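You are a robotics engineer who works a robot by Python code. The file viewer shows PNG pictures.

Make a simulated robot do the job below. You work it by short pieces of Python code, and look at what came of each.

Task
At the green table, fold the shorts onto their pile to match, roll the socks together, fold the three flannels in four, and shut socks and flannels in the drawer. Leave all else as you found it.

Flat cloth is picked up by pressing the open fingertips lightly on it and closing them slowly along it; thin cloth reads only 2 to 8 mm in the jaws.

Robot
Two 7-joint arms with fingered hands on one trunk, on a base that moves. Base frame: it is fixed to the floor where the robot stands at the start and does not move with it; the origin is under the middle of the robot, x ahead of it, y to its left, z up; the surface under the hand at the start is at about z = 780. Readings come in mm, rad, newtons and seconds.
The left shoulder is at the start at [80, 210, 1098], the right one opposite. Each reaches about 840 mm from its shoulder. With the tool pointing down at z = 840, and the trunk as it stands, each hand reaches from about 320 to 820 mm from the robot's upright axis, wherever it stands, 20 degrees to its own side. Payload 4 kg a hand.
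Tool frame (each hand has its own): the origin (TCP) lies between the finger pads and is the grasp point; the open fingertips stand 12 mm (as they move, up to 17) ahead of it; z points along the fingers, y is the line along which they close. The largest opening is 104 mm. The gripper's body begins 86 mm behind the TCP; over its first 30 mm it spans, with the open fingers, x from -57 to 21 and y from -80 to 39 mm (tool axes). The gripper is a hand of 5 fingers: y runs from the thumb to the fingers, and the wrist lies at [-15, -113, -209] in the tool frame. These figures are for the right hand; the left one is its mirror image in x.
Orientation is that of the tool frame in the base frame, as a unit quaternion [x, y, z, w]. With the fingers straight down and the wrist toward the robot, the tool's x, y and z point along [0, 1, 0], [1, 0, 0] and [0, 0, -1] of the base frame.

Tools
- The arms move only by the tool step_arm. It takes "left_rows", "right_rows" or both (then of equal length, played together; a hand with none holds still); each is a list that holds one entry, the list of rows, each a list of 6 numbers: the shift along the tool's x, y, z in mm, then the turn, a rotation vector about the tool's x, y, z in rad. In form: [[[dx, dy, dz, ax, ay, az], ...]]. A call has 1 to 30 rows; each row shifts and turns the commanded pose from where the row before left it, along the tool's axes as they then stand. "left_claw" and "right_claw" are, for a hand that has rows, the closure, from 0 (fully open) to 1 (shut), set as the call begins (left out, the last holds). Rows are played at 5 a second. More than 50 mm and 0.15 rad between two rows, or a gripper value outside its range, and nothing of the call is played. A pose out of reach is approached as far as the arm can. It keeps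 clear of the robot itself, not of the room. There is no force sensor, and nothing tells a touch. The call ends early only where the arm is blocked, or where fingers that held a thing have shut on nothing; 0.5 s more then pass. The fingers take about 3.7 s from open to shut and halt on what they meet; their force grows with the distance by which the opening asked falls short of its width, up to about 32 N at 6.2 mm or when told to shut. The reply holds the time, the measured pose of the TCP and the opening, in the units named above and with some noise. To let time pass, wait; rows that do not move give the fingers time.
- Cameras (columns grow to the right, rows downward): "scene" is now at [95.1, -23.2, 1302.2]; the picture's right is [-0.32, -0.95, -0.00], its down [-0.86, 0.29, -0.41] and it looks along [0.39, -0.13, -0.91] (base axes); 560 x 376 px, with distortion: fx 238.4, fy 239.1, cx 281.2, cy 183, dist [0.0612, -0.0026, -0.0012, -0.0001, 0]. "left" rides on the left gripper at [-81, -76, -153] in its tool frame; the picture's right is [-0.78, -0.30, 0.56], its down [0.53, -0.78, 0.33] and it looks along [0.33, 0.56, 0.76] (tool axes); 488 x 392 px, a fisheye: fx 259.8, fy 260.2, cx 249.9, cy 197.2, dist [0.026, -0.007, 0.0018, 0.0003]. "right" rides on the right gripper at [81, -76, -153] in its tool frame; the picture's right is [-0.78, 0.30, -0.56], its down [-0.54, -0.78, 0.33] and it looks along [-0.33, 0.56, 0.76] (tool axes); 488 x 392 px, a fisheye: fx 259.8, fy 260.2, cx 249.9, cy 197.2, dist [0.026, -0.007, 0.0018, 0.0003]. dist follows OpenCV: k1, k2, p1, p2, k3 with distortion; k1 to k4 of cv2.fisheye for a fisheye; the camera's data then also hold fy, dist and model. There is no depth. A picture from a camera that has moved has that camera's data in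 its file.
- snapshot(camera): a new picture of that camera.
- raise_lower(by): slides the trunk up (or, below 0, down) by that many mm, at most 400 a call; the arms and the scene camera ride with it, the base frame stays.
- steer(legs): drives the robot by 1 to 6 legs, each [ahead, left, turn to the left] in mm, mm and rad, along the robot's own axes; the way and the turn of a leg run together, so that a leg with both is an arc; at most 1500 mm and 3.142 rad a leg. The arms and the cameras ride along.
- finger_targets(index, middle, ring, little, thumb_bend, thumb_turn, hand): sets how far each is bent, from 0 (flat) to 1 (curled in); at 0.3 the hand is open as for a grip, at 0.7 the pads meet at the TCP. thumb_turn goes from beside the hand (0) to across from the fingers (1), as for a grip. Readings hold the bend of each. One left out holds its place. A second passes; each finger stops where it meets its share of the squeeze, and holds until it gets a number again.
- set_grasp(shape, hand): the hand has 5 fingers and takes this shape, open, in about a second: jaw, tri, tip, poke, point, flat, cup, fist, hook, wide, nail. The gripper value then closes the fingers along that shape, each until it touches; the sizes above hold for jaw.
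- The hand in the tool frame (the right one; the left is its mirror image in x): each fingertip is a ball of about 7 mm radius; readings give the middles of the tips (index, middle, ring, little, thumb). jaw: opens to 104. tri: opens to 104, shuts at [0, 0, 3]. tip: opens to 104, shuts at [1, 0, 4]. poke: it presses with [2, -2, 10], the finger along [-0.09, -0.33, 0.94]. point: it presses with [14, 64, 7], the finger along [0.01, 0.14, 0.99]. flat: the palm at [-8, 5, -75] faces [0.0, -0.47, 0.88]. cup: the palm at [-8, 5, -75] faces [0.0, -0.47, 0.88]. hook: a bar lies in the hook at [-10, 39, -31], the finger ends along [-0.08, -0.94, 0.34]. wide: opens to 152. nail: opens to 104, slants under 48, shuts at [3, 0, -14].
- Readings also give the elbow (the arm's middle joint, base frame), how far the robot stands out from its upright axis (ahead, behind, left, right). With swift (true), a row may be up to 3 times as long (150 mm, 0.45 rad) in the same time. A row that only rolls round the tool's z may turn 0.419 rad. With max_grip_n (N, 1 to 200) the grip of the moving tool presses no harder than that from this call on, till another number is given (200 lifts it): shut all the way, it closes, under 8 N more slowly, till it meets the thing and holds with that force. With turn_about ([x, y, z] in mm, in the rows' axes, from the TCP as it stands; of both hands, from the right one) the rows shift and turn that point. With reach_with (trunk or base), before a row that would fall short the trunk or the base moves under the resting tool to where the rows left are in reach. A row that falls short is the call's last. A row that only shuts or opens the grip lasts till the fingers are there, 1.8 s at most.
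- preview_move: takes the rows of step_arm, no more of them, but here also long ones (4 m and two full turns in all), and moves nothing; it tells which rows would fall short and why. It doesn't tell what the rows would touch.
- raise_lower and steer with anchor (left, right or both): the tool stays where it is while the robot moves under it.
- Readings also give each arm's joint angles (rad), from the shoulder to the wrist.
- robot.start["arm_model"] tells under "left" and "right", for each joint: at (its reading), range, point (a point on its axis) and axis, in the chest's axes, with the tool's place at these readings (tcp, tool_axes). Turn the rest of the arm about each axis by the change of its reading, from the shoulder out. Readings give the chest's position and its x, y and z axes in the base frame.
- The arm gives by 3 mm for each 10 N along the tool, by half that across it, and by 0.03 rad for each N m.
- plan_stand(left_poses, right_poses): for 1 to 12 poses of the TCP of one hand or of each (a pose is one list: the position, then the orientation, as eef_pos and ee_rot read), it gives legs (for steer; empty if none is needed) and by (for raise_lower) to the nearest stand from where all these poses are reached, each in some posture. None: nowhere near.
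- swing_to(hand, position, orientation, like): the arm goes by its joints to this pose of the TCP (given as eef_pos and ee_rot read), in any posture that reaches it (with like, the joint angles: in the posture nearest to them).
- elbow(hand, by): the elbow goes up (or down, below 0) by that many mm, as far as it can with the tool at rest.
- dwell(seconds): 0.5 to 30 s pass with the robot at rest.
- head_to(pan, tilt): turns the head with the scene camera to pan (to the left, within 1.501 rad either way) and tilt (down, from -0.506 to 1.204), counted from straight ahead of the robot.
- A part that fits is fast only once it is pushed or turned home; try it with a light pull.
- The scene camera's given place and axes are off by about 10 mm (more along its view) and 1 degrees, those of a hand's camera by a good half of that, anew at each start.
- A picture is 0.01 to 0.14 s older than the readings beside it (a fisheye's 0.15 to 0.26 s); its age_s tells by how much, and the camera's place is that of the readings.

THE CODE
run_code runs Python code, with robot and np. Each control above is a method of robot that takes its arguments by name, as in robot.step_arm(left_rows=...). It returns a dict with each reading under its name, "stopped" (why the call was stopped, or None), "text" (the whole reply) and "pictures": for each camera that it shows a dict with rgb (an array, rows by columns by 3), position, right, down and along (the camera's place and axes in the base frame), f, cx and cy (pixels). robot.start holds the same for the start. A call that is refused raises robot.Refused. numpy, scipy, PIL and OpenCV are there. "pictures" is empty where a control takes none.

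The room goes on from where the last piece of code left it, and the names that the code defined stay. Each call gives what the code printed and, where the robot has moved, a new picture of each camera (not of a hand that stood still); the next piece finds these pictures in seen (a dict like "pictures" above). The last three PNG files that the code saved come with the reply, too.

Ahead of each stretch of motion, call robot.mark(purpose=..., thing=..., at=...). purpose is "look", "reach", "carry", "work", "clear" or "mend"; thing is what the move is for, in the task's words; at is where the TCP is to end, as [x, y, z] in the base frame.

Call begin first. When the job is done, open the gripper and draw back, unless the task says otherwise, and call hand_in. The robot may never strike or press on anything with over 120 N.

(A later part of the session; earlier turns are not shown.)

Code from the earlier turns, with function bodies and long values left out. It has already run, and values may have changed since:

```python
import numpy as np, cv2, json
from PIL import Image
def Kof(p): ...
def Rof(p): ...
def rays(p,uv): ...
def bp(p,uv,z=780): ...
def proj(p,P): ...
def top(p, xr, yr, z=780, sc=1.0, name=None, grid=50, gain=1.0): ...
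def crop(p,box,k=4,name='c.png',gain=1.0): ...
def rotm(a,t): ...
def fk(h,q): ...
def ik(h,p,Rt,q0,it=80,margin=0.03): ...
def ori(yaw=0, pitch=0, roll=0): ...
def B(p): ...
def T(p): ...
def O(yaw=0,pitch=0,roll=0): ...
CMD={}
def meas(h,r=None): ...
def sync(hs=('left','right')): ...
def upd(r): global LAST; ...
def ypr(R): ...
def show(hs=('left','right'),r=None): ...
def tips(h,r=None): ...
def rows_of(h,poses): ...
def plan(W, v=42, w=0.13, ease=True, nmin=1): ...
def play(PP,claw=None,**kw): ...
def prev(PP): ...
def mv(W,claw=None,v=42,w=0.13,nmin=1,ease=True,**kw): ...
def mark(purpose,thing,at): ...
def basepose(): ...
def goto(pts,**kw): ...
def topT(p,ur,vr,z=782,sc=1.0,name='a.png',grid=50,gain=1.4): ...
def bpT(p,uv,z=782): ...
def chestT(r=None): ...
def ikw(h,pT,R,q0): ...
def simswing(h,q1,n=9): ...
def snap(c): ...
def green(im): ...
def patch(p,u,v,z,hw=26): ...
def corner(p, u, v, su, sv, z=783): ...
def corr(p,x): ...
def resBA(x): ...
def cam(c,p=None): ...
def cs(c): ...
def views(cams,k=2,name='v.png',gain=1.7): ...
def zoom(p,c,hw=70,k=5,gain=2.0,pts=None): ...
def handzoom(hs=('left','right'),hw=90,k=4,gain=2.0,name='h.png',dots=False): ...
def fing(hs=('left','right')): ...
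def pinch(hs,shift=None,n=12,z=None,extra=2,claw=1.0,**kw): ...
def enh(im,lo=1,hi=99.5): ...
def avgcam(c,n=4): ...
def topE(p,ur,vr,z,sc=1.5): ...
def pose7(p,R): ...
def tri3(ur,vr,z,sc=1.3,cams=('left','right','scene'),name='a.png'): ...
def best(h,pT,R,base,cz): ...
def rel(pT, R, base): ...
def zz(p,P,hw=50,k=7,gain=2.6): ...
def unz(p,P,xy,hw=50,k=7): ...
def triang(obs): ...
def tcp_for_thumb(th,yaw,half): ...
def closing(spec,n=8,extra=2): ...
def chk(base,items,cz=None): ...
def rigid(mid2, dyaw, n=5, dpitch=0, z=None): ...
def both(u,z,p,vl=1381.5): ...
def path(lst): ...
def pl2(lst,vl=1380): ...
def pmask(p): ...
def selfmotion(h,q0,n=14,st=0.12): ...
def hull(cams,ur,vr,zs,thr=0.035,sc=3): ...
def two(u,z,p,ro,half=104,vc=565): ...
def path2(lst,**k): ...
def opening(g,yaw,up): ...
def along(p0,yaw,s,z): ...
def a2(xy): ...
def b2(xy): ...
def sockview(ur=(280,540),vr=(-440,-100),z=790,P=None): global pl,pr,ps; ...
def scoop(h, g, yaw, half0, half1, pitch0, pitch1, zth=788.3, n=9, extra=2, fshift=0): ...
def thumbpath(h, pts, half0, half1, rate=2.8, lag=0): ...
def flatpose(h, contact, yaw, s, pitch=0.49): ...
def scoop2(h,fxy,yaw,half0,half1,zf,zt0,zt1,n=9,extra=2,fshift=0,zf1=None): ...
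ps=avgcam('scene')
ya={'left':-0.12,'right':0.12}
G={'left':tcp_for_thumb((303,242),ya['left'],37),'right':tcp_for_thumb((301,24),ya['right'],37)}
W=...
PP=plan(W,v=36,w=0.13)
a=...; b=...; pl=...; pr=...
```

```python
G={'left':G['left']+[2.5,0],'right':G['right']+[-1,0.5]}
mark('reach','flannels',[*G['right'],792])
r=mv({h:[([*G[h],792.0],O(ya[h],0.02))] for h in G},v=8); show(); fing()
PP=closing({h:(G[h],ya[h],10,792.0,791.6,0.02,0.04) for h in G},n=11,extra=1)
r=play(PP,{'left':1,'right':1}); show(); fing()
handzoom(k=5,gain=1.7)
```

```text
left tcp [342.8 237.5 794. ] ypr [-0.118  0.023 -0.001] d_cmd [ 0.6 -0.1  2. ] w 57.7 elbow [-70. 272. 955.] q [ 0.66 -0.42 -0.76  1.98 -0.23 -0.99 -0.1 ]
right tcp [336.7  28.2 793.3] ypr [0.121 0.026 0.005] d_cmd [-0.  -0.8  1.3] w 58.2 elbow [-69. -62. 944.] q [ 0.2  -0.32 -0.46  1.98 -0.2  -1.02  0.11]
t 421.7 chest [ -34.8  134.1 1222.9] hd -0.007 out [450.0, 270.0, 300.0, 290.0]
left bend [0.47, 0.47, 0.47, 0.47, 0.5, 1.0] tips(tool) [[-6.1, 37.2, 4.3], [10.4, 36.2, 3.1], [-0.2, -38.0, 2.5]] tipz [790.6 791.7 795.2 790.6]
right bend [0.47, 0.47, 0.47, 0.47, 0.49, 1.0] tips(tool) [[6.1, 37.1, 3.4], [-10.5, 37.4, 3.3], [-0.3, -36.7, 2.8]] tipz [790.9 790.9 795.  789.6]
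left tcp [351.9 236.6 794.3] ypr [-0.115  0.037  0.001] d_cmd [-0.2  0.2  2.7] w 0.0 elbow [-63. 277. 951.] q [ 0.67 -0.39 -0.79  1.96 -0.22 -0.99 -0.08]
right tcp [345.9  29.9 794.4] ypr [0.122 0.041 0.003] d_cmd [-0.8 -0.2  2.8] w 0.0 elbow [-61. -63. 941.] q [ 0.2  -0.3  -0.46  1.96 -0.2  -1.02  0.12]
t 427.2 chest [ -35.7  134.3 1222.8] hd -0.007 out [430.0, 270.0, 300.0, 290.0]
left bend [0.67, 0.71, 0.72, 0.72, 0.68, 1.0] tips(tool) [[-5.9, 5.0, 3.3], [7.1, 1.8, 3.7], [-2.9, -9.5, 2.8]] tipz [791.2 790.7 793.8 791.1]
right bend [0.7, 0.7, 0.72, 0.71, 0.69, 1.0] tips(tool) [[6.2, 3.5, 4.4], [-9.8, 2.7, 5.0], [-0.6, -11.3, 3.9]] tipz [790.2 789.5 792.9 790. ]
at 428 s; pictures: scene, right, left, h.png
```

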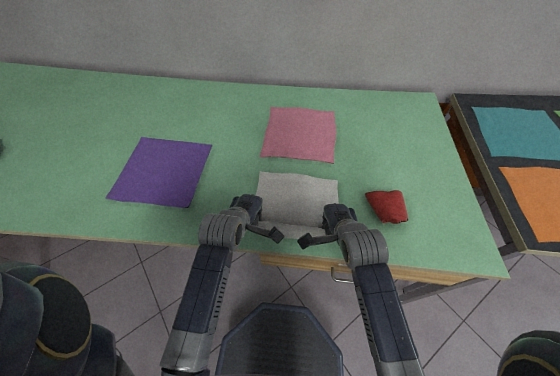

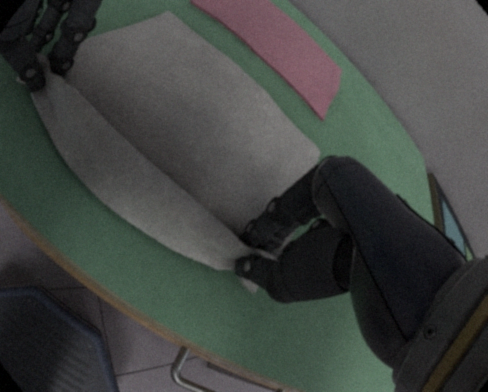

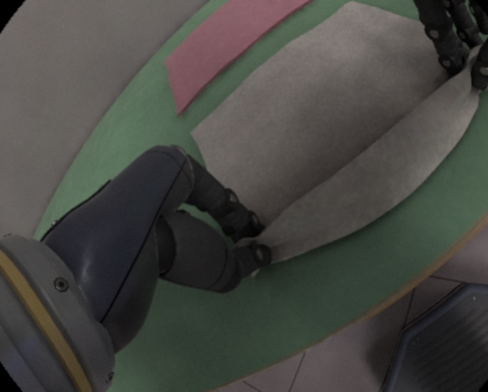

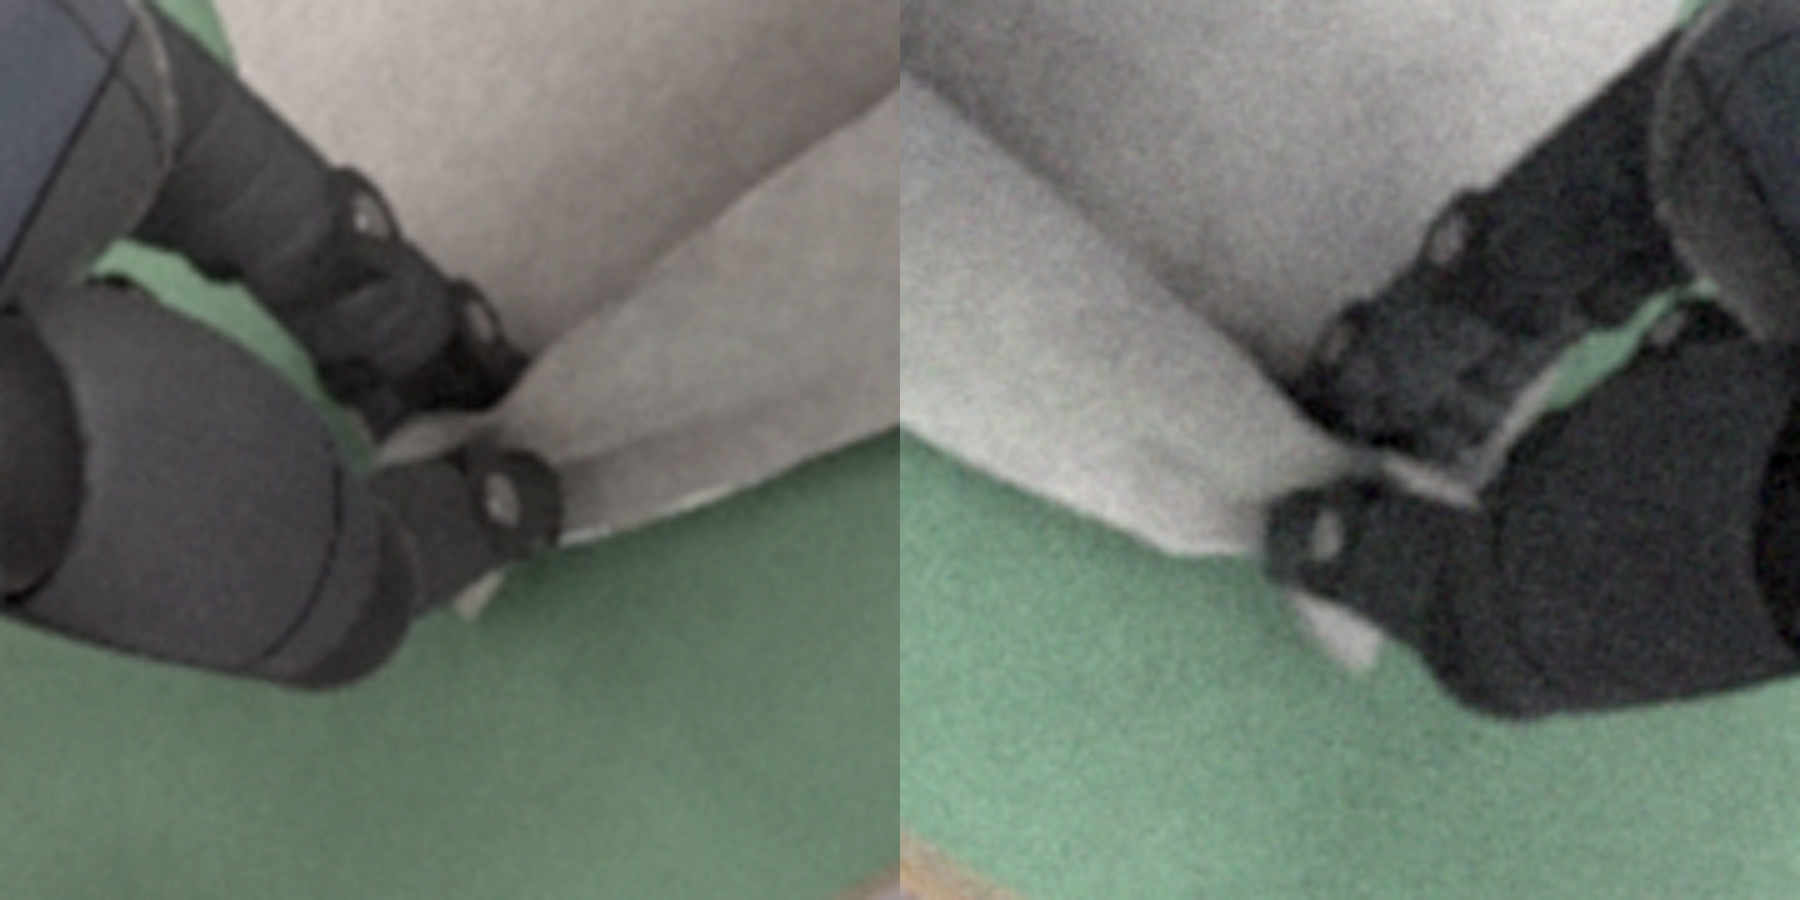

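```python
def flview(ur,vr,z=785,sc=2.2,hs=('left','right'),grid=50):
    global ps,pr,pl
    ps=avgcam('scene'); ims=[topT(ps,ur,vr,z=z,sc=sc,name=None,gain=1.45,grid=grid)]
    if 'left' in hs: pl=avgcam('left'); ims.append(topT(pl,ur,vr,z=z,sc=sc,name=None,gain=1.6,grid=grid))
    if 'right' in hs: pr=avgcam('right'); ims.append(topT(pr,ur,vr,z=z,sc=sc,name=None,gain=2.0,grid=grid))
    Image.fromarray(np.hstack(ims)).save('a.png')
g={h:T(CMD[h][0]) for h in ('left','right')}
W={}
for h,dv in (('left',-3.5),('right',-3.0)):
    u,v,_=g[h]
    W[h]=[([u+4,v,820],O(ya[h],-0.03)),([u+30,v+dv*0.3,851],O(ya[h],-0.2)),([u+72,v+dv*0.7,856],O(ya[h],-0.42)),([u+110,v+dv,828],O(ya[h],-0.56))]
PP=plan(W,v=17,w=0.09)
if prev(PP):
    mark('work','flannels',T(PP['right'][-1][0]))
    r=play(PP); show(); fing()
    flview((340,620),(-30,290),sc=2.0); handzoom(k=5,gain=1.7)
```

```text
every row is in reach
left tcp [463.5 233.3 827.3] ypr [-0.118 -0.561  0.005] d_cmd [ 1.3  0.4 -0.7] w 0.0 elbow [234. 409. 997.] q [ 0.26  0.76 -0.86  1.22  0.52 -1.67  0.43]
right tcp [457.3  26.3 827.2] ypr [ 0.122 -0.562  0.008] d_cmd [ 0.6 -0.8 -0.8] w 0.0 elbow [ 208. -100.  972.] q [ 0.08  0.65 -0.48  1.25  0.27 -1.74  0.26]
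t 431.1 chest [ -31.   134.5 1222.5] hd -0.007 out [580.0, 270.0, 350.0, 300.0]
left bend [0.67, 0.71, 0.72, 0.72, 0.68, 1.0] tips(tool) [[-5.9, 5.0, 3.3], [6.4, 3.0, 2.3], [-2.9, -9.5, 2.8]] tipz [821.8 823.8 827.8 830. ]
right bend [0.7, 0.7, 0.72, 0.71, 0.69, 1.0] tips(tool) [[6.2, 3.5, 4.4], [-9.8, 2.7, 5.0], [-0.6, -11.3, 3.9]] tipz [821.7 821.5 826.3 829.9]
at 431 s; pictures: scene, right, left, a.png, h.png
```

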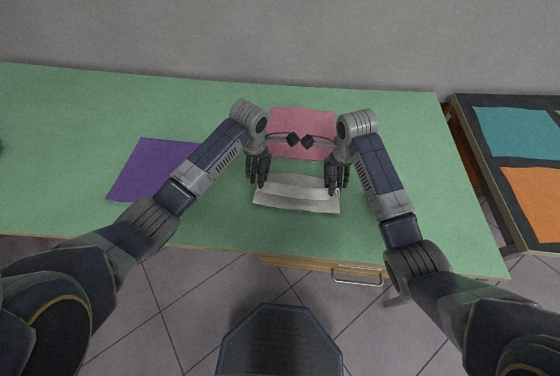

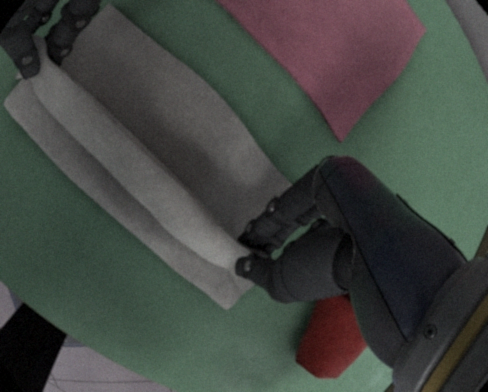

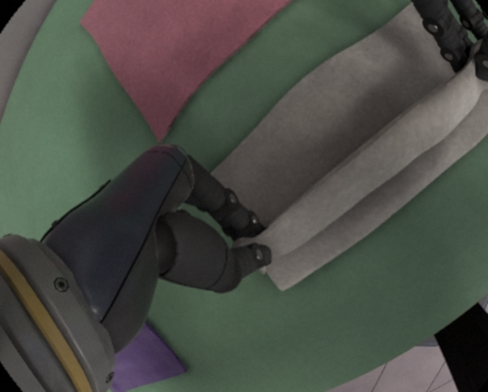

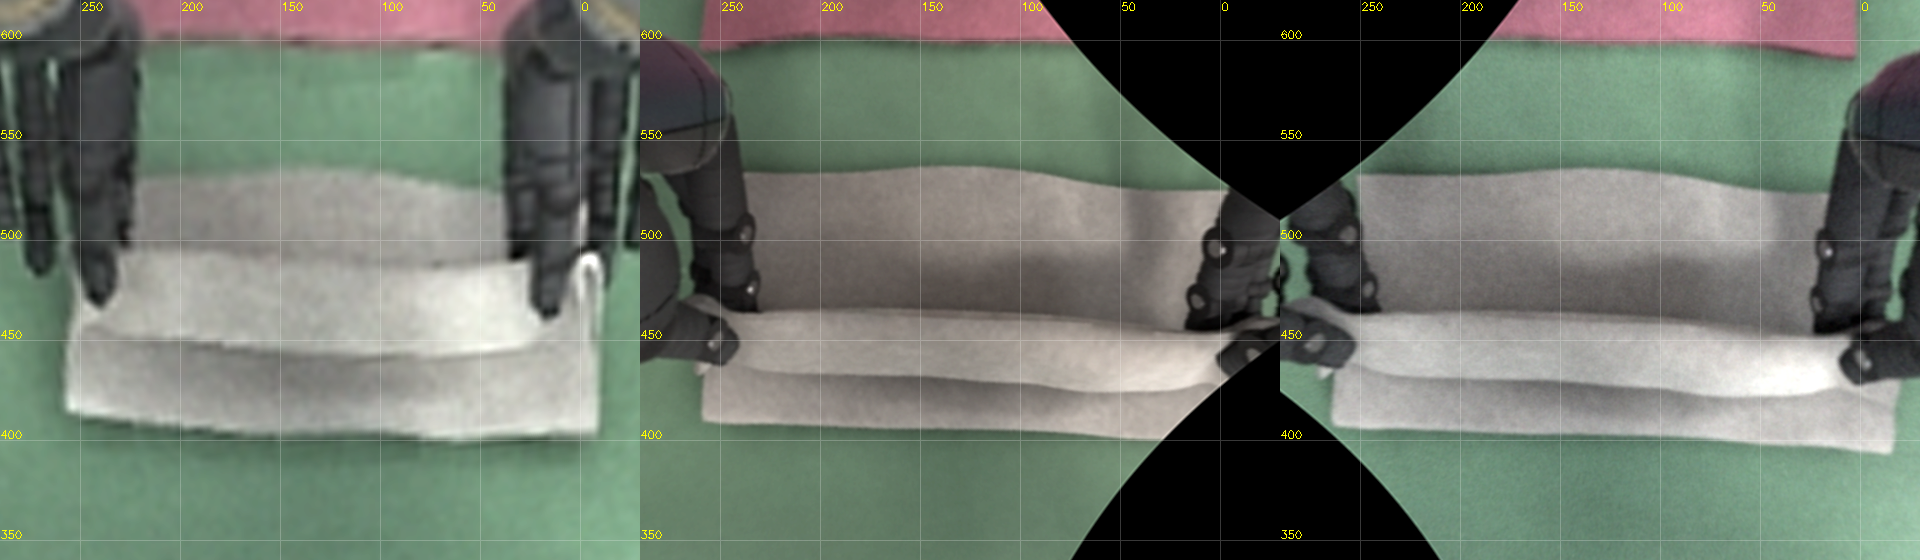

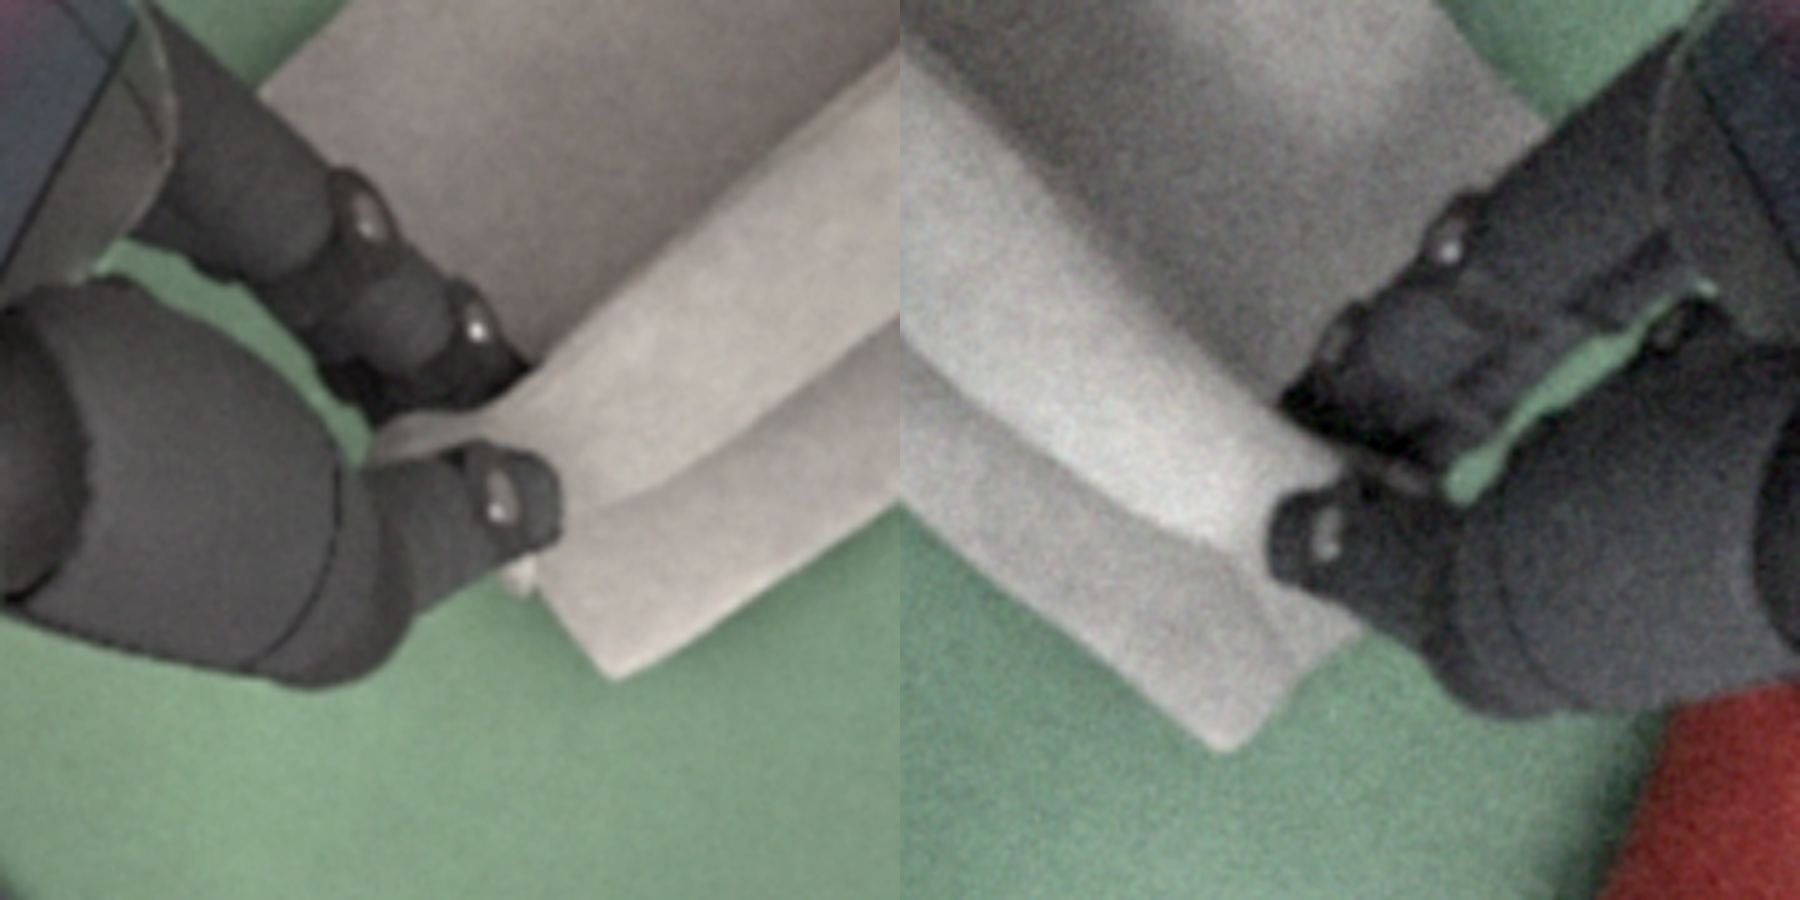

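```python
def fingerpath(h,pts,half0,half1,rate=2.8,lag=0):
    PP=[]
    for i,(f,yaw,pt) in enumerate(pts):
        hf=min(half1,half0+rate*max(0,i+1-lag))
        R=O(yaw,pt); PP.append((B(f)-R@np.array([0,hf,4.0]),R))
    return PP
tg={'left':[463,230.5,807],'right':[456,24,807]}
mark('work','flannels',tg['right'])
r=mv({h:[(tg[h],O(ya[h],-0.56))] for h in tg},v=8)
PP={}; n=10
for h in tg:
    f0_=T(CMD[h][0]+CMD[h][1]@[0,6,4]); pts=[]
    for i in range(n):
        s=(i+1)/n; pts.append((f0_+[26*s,0,-4*s],ya[h],-0.56+0.2*s))
    PP[h]=fingerpath(h,pts,6,32,lag=1)
if prev(PP):
    r=play(PP,{'left':0.5,'right':0.5}); show(); fing()
    flview((340,620),(-30,290),sc=2.0); handzoom(k=5,gain=1.7)
```

```text
every row is in reach
left tcp [464.8 233.7 810.8] ypr [-0.118 -0.359  0.002] d_cmd [ 0.4  0.2 -0.4] w 52.0 elbow [192. 416. 970.] q [ 0.37  0.61 -0.92  1.4   0.36 -1.52  0.44]
right tcp [457.7  20.6 810.6] ypr [ 0.119 -0.357  0.002] d_cmd [ 0.3 -0.4 -0.6] w 52.8 elbow [ 161. -105.  948.] q [ 0.15  0.47 -0.51  1.43  0.16 -1.56  0.24]
t 435.1 chest [ -32.1  134.6 1222.5] hd -0.007 out [580.0, 270.0, 360.0, 300.0]
left bend [0.5, 0.5, 0.5, 0.5, 0.5, 1.0] tips(tool) [[-5.8, 33.1, 3.9], [11.2, 32.5, 4.0], [0.3, -34.0, 3.2]] tipz [795.5 795.7 799.1 819.7]
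right bend [0.5, 0.5, 0.5, 0.5, 0.5, 1.0] tips(tool) [[5.5, 32.8, 3.5], [-10.8, 34.1, 3.9], [1.0, -34.3, 2.5]] tipz [795.9 795.  799.2 820.2]
at 435 s; pictures: scene, right, left, a.png, h.png
```

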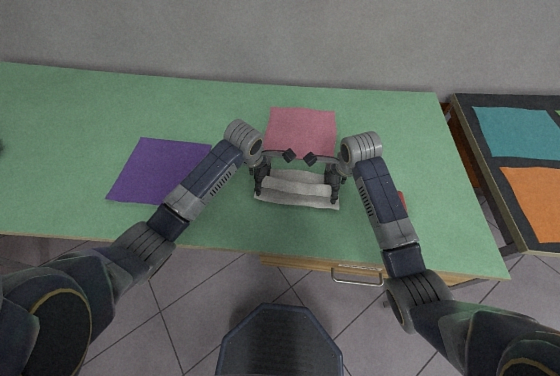

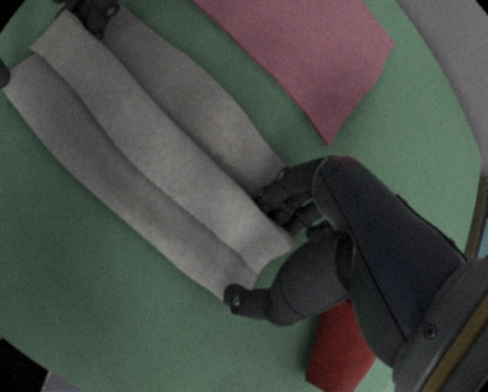

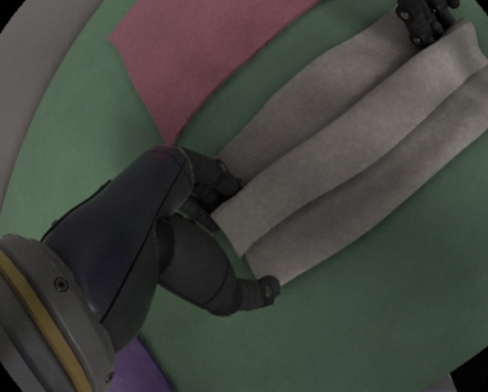

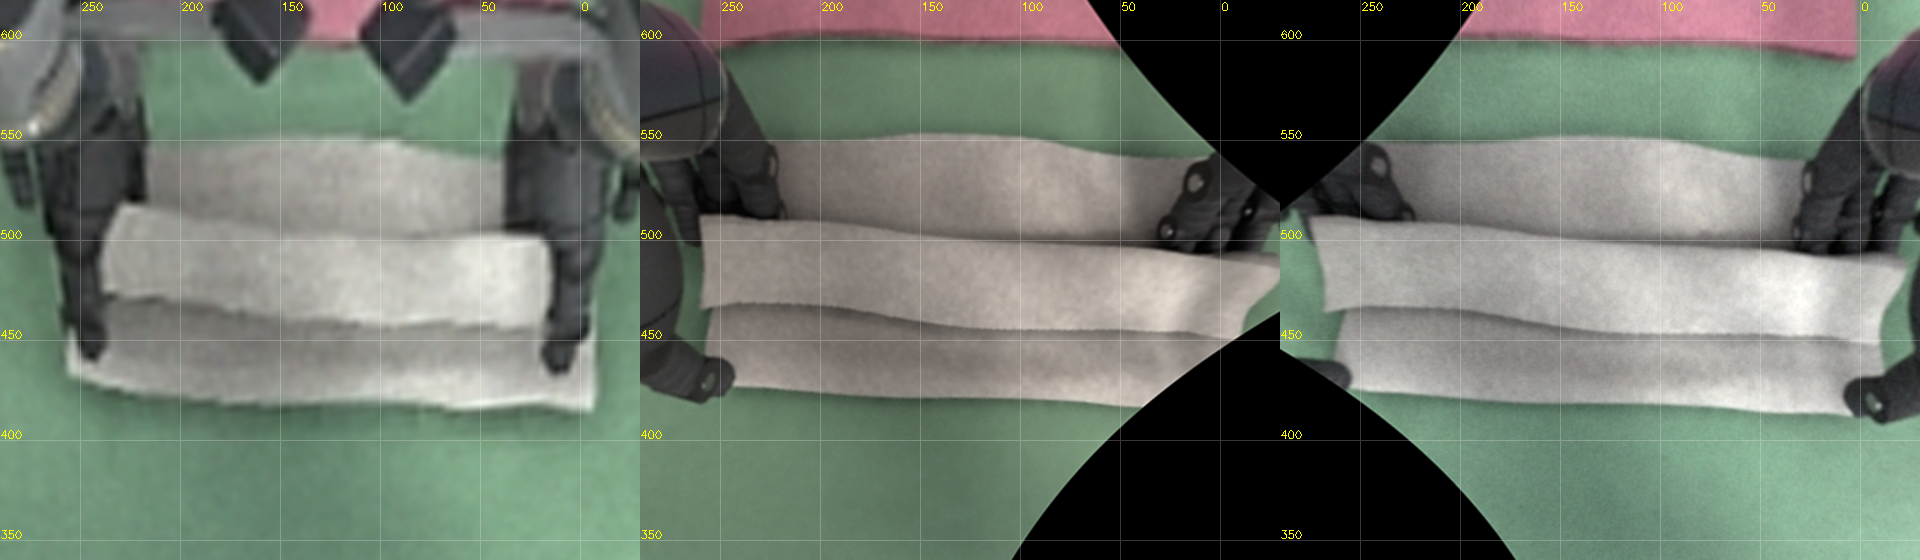

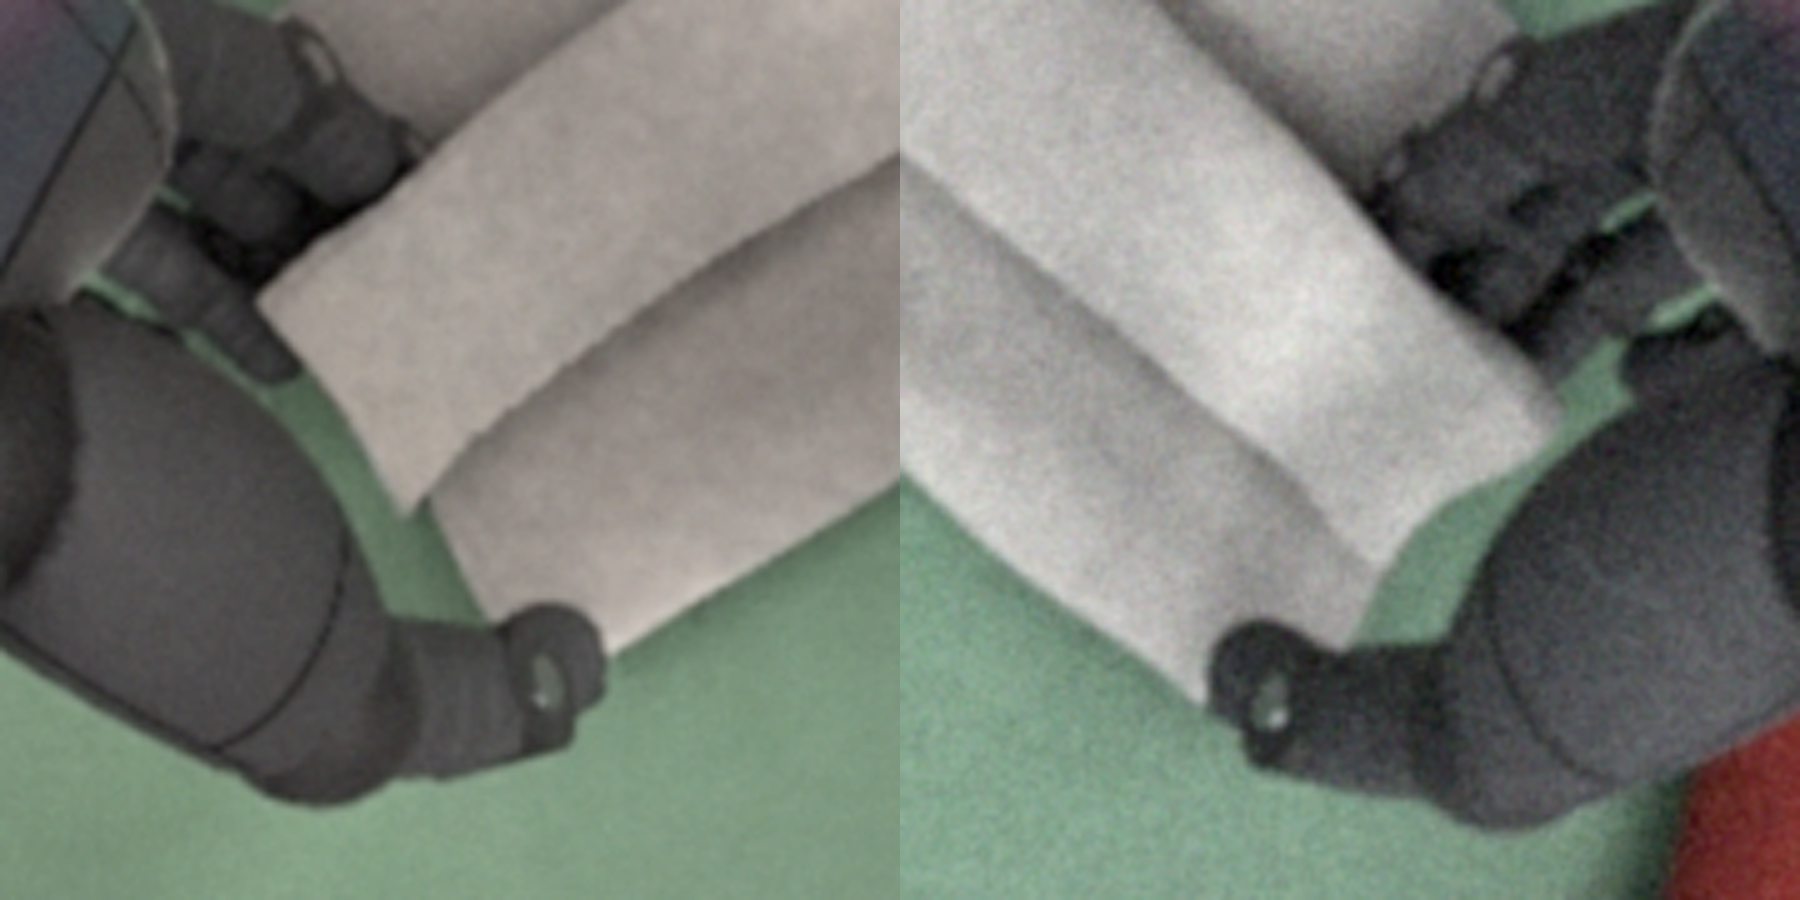

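```python
PP={}; n=15
for h,du,v1 in (('left',0,235),('right',-8,19)):
    th0=T(CMD[h][0]+CMD[h][1]@[0,-33,2.8]); pts=[]
    for i in range(n):
        s=(i+1)/n; e=s*s*(3-2*s)*0.4+0.6*s
        u=th0[0]+(548+du-th0[0])*e; x=u-du
        pts.append((np.array([u,th0[1]+(v1-th0[1])*e,np.interp(x,[433,440,451,480,515,548],[819,813,805.5,802,798,798.5])]),ya[h],np.interp(x,[433,451,480,515],[-0.35,-0.13,-0.03,0.08])))
    PP.update(thumbpath(h,pts,33,22))
    print([int(T(p+R@[0,max(22,33-2.8*(i+1)),4])[2]) for i,(p,R) in enumerate(PP[h])])
if prev(PP):
    mark('work','flannels',T(PP['right'][-1][0]))
    r=play(PP,{'left':0.71,'right':0.71}); show(); fing()
    flview((340,620),(-30,290),sc=2.0); handzoom(k=5,gain=1.7)
```

```text
[796, 797, 797, 798, 799, 799, 799, 799, 800, 800, 800, 800, 800, 800, 800]
[796, 797, 797, 798, 799, 799, 799, 799, 800, 800, 800, 800, 800, 800, 800]
every row is in reach
left tcp [570.3 232.8 802.8] ypr [-0.12   0.075  0.003] d_cmd [ 0.8  0.4 -0.2] w 28.3 elbow [187. 417. 966.] q [ 0.38  0.59 -0.95  1.27  0.16 -0.98  0.48]
right tcp [562.1  21.7 802.2] ypr [0.122 0.081 0.006] d_cmd [ 0.5  0.1 -0.8] w 32.2 elbow [ 153. -105.  944.] q [ 0.17  0.44 -0.5   1.31  0.06 -0.99  0.23]
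t 438.5 chest [ -31.9  134.5 1222.1] hd -0.007 out [660.0, 270.0, 360.0, 300.0]
left bend [0.58, 0.58, 0.58, 0.59, 0.59, 1.0] tips(tool) [[-6.6, 21.8, 4.0], [11.3, 21.4, 4.4], [0.5, -22.8, 3.7]] tipz [800.4 800.1 804.9 797.4]
right bend [0.58, 0.58, 0.59, 0.58, 0.57, 1.0] tips(tool) [[6.0, 22.3, 4.2], [-11.3, 22.3, 4.3], [0.4, -23.2, 2.0]] tipz [799.8 799.7 804.  798.3]
at 438 s; pictures: scene, right, left, a.png, h.png
```

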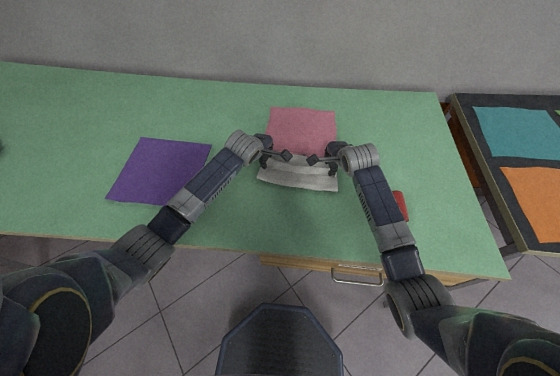

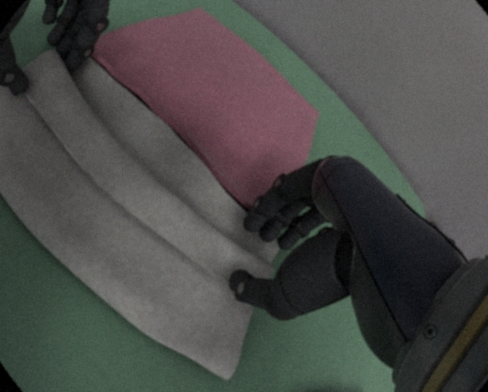

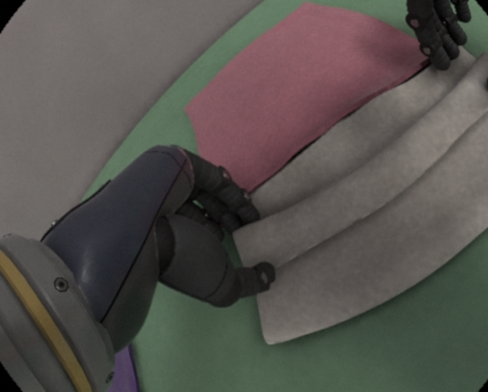

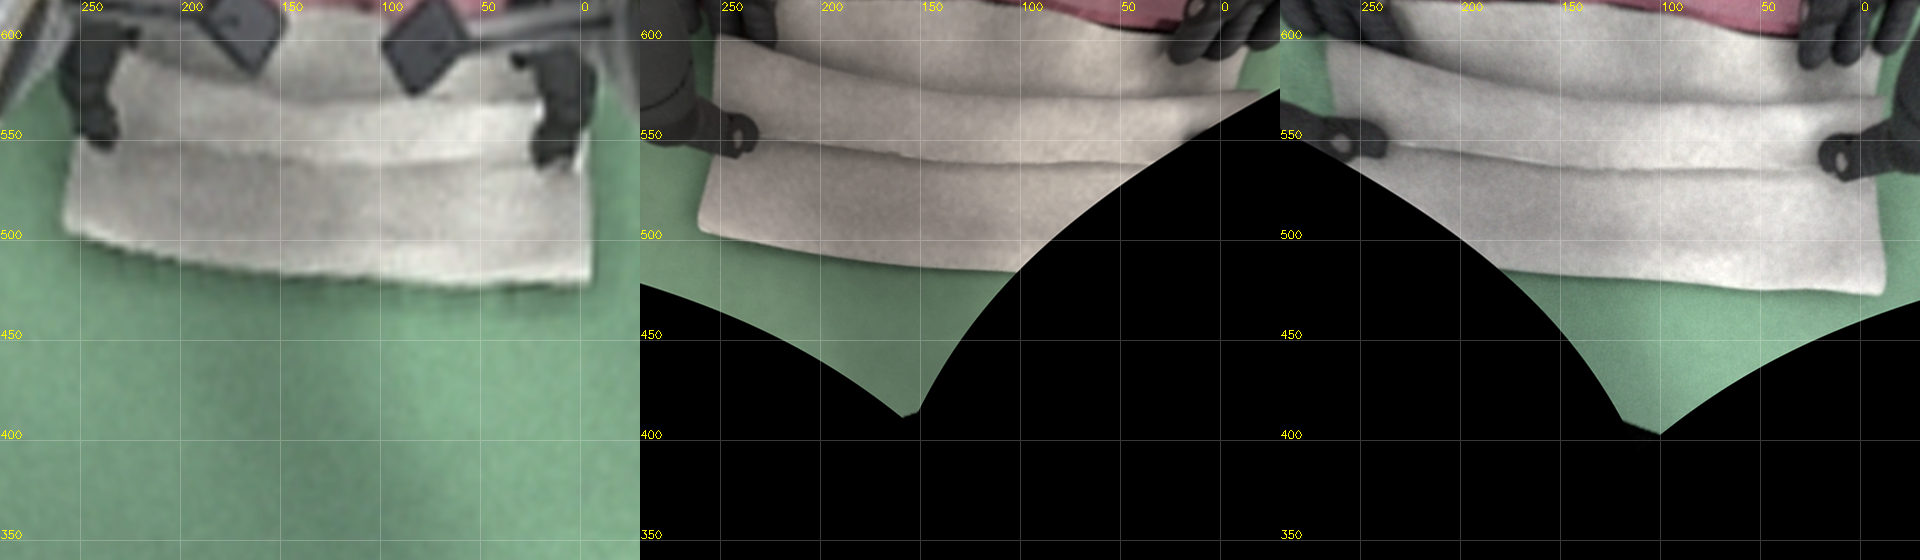

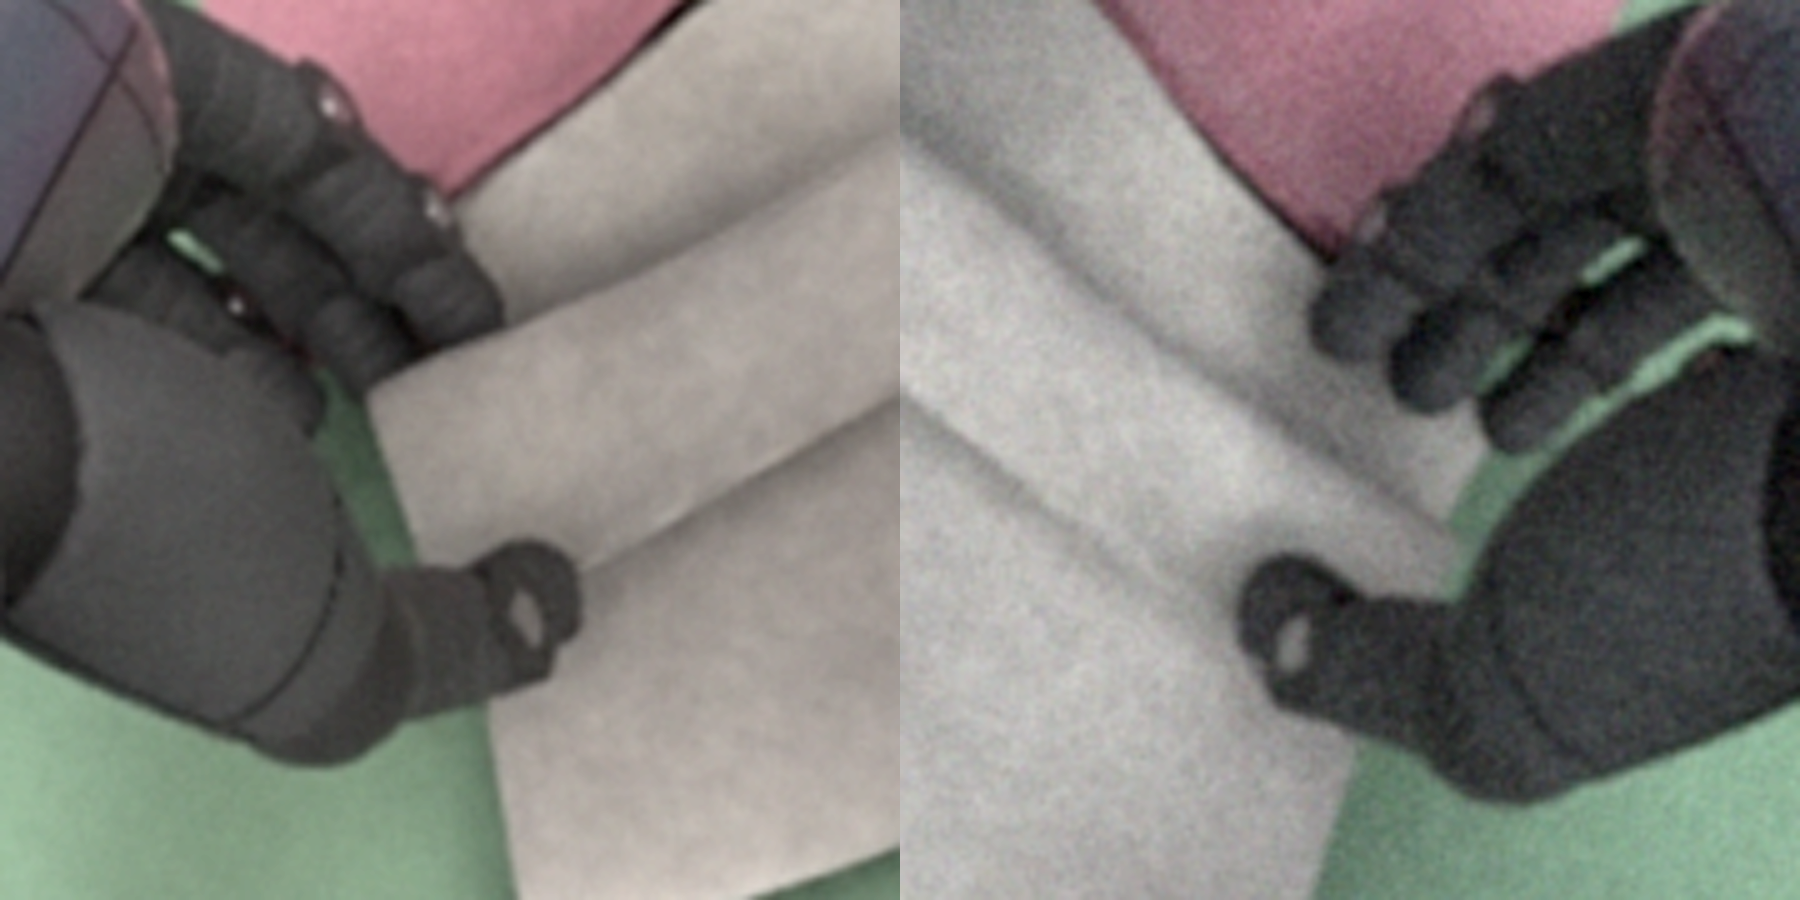

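```python
def pose2(th,yaw,half,zt,zf):
    pt=np.arcsin(np.clip((zf-zt+1.3)/(2*half),-0.8,0.8)); R=O(yaw,pt)
    return (B([th[0],th[1],zt])-R@np.array([0,-half,2.8]),R)
TH0={'left':np.array([536.,235.]),'right':np.array([521.,17.])}
W={}
for h in TH0:
    p,R=pose2(TH0[h],ya[h],11.5,791.8,796.5); p=T(p); c=T(CMD[h][0])
    W[h]=[(c+[-2,0,16],O(ya[h],0.12)),(p+[2,0,20],R),(p,R)]
PP=plan(W,v=9,w=0.08)
if prev(PP):
    mark('mend','flannels',T(PP['right'][-1][0]))
    r=play(PP,{'left':0.91,'right':0.91}); show(); fing()
    flview((380,660),(-30,290),sc=2.0); handzoom(k=5,gain=1.7)
```

```text
every row is in reach
left tcp [546.8 233.3 799.2] ypr [-0.122  0.265  0.002] d_cmd [ 0.5 -0.5  1.7] w 5.7 elbow [120. 407. 939.] q [ 0.54  0.36 -1.01  1.42 -0.09 -0.78  0.5 ]
right tcp [531.8  17.8 800.8] ypr [0.121 0.264 0.001] d_cmd [ 0.5 -0.4  3.3] w 30.4 elbow [ 83. -95. 926.] q [ 0.23  0.2  -0.5   1.48 -0.06 -0.76  0.2 ]
t 440.8 chest [ -34.1  134.5 1223. ] hd -0.007 out [620.0, 270.0, 340.0, 290.0]
left bend [0.67, 0.67, 0.71, 0.71, 0.68, 1.0] tips(tool) [[-6.4, 10.0, 4.3], [10.5, 9.5, 4.7], [-0.9, -9.7, 2.7]] tipz [797.7 797.2 800.6 794.1]
right bend [0.58, 0.58, 0.59, 0.58, 0.59, 1.0] tips(tool) [[6.0, 22.3, 4.2], [-11.3, 22.3, 4.3], [-0.4, -22.2, 2.5]] tipz [802.6 802.5 806.7 792.6]
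at 441 s; pictures: scene, right, left, a.png, h.png
```

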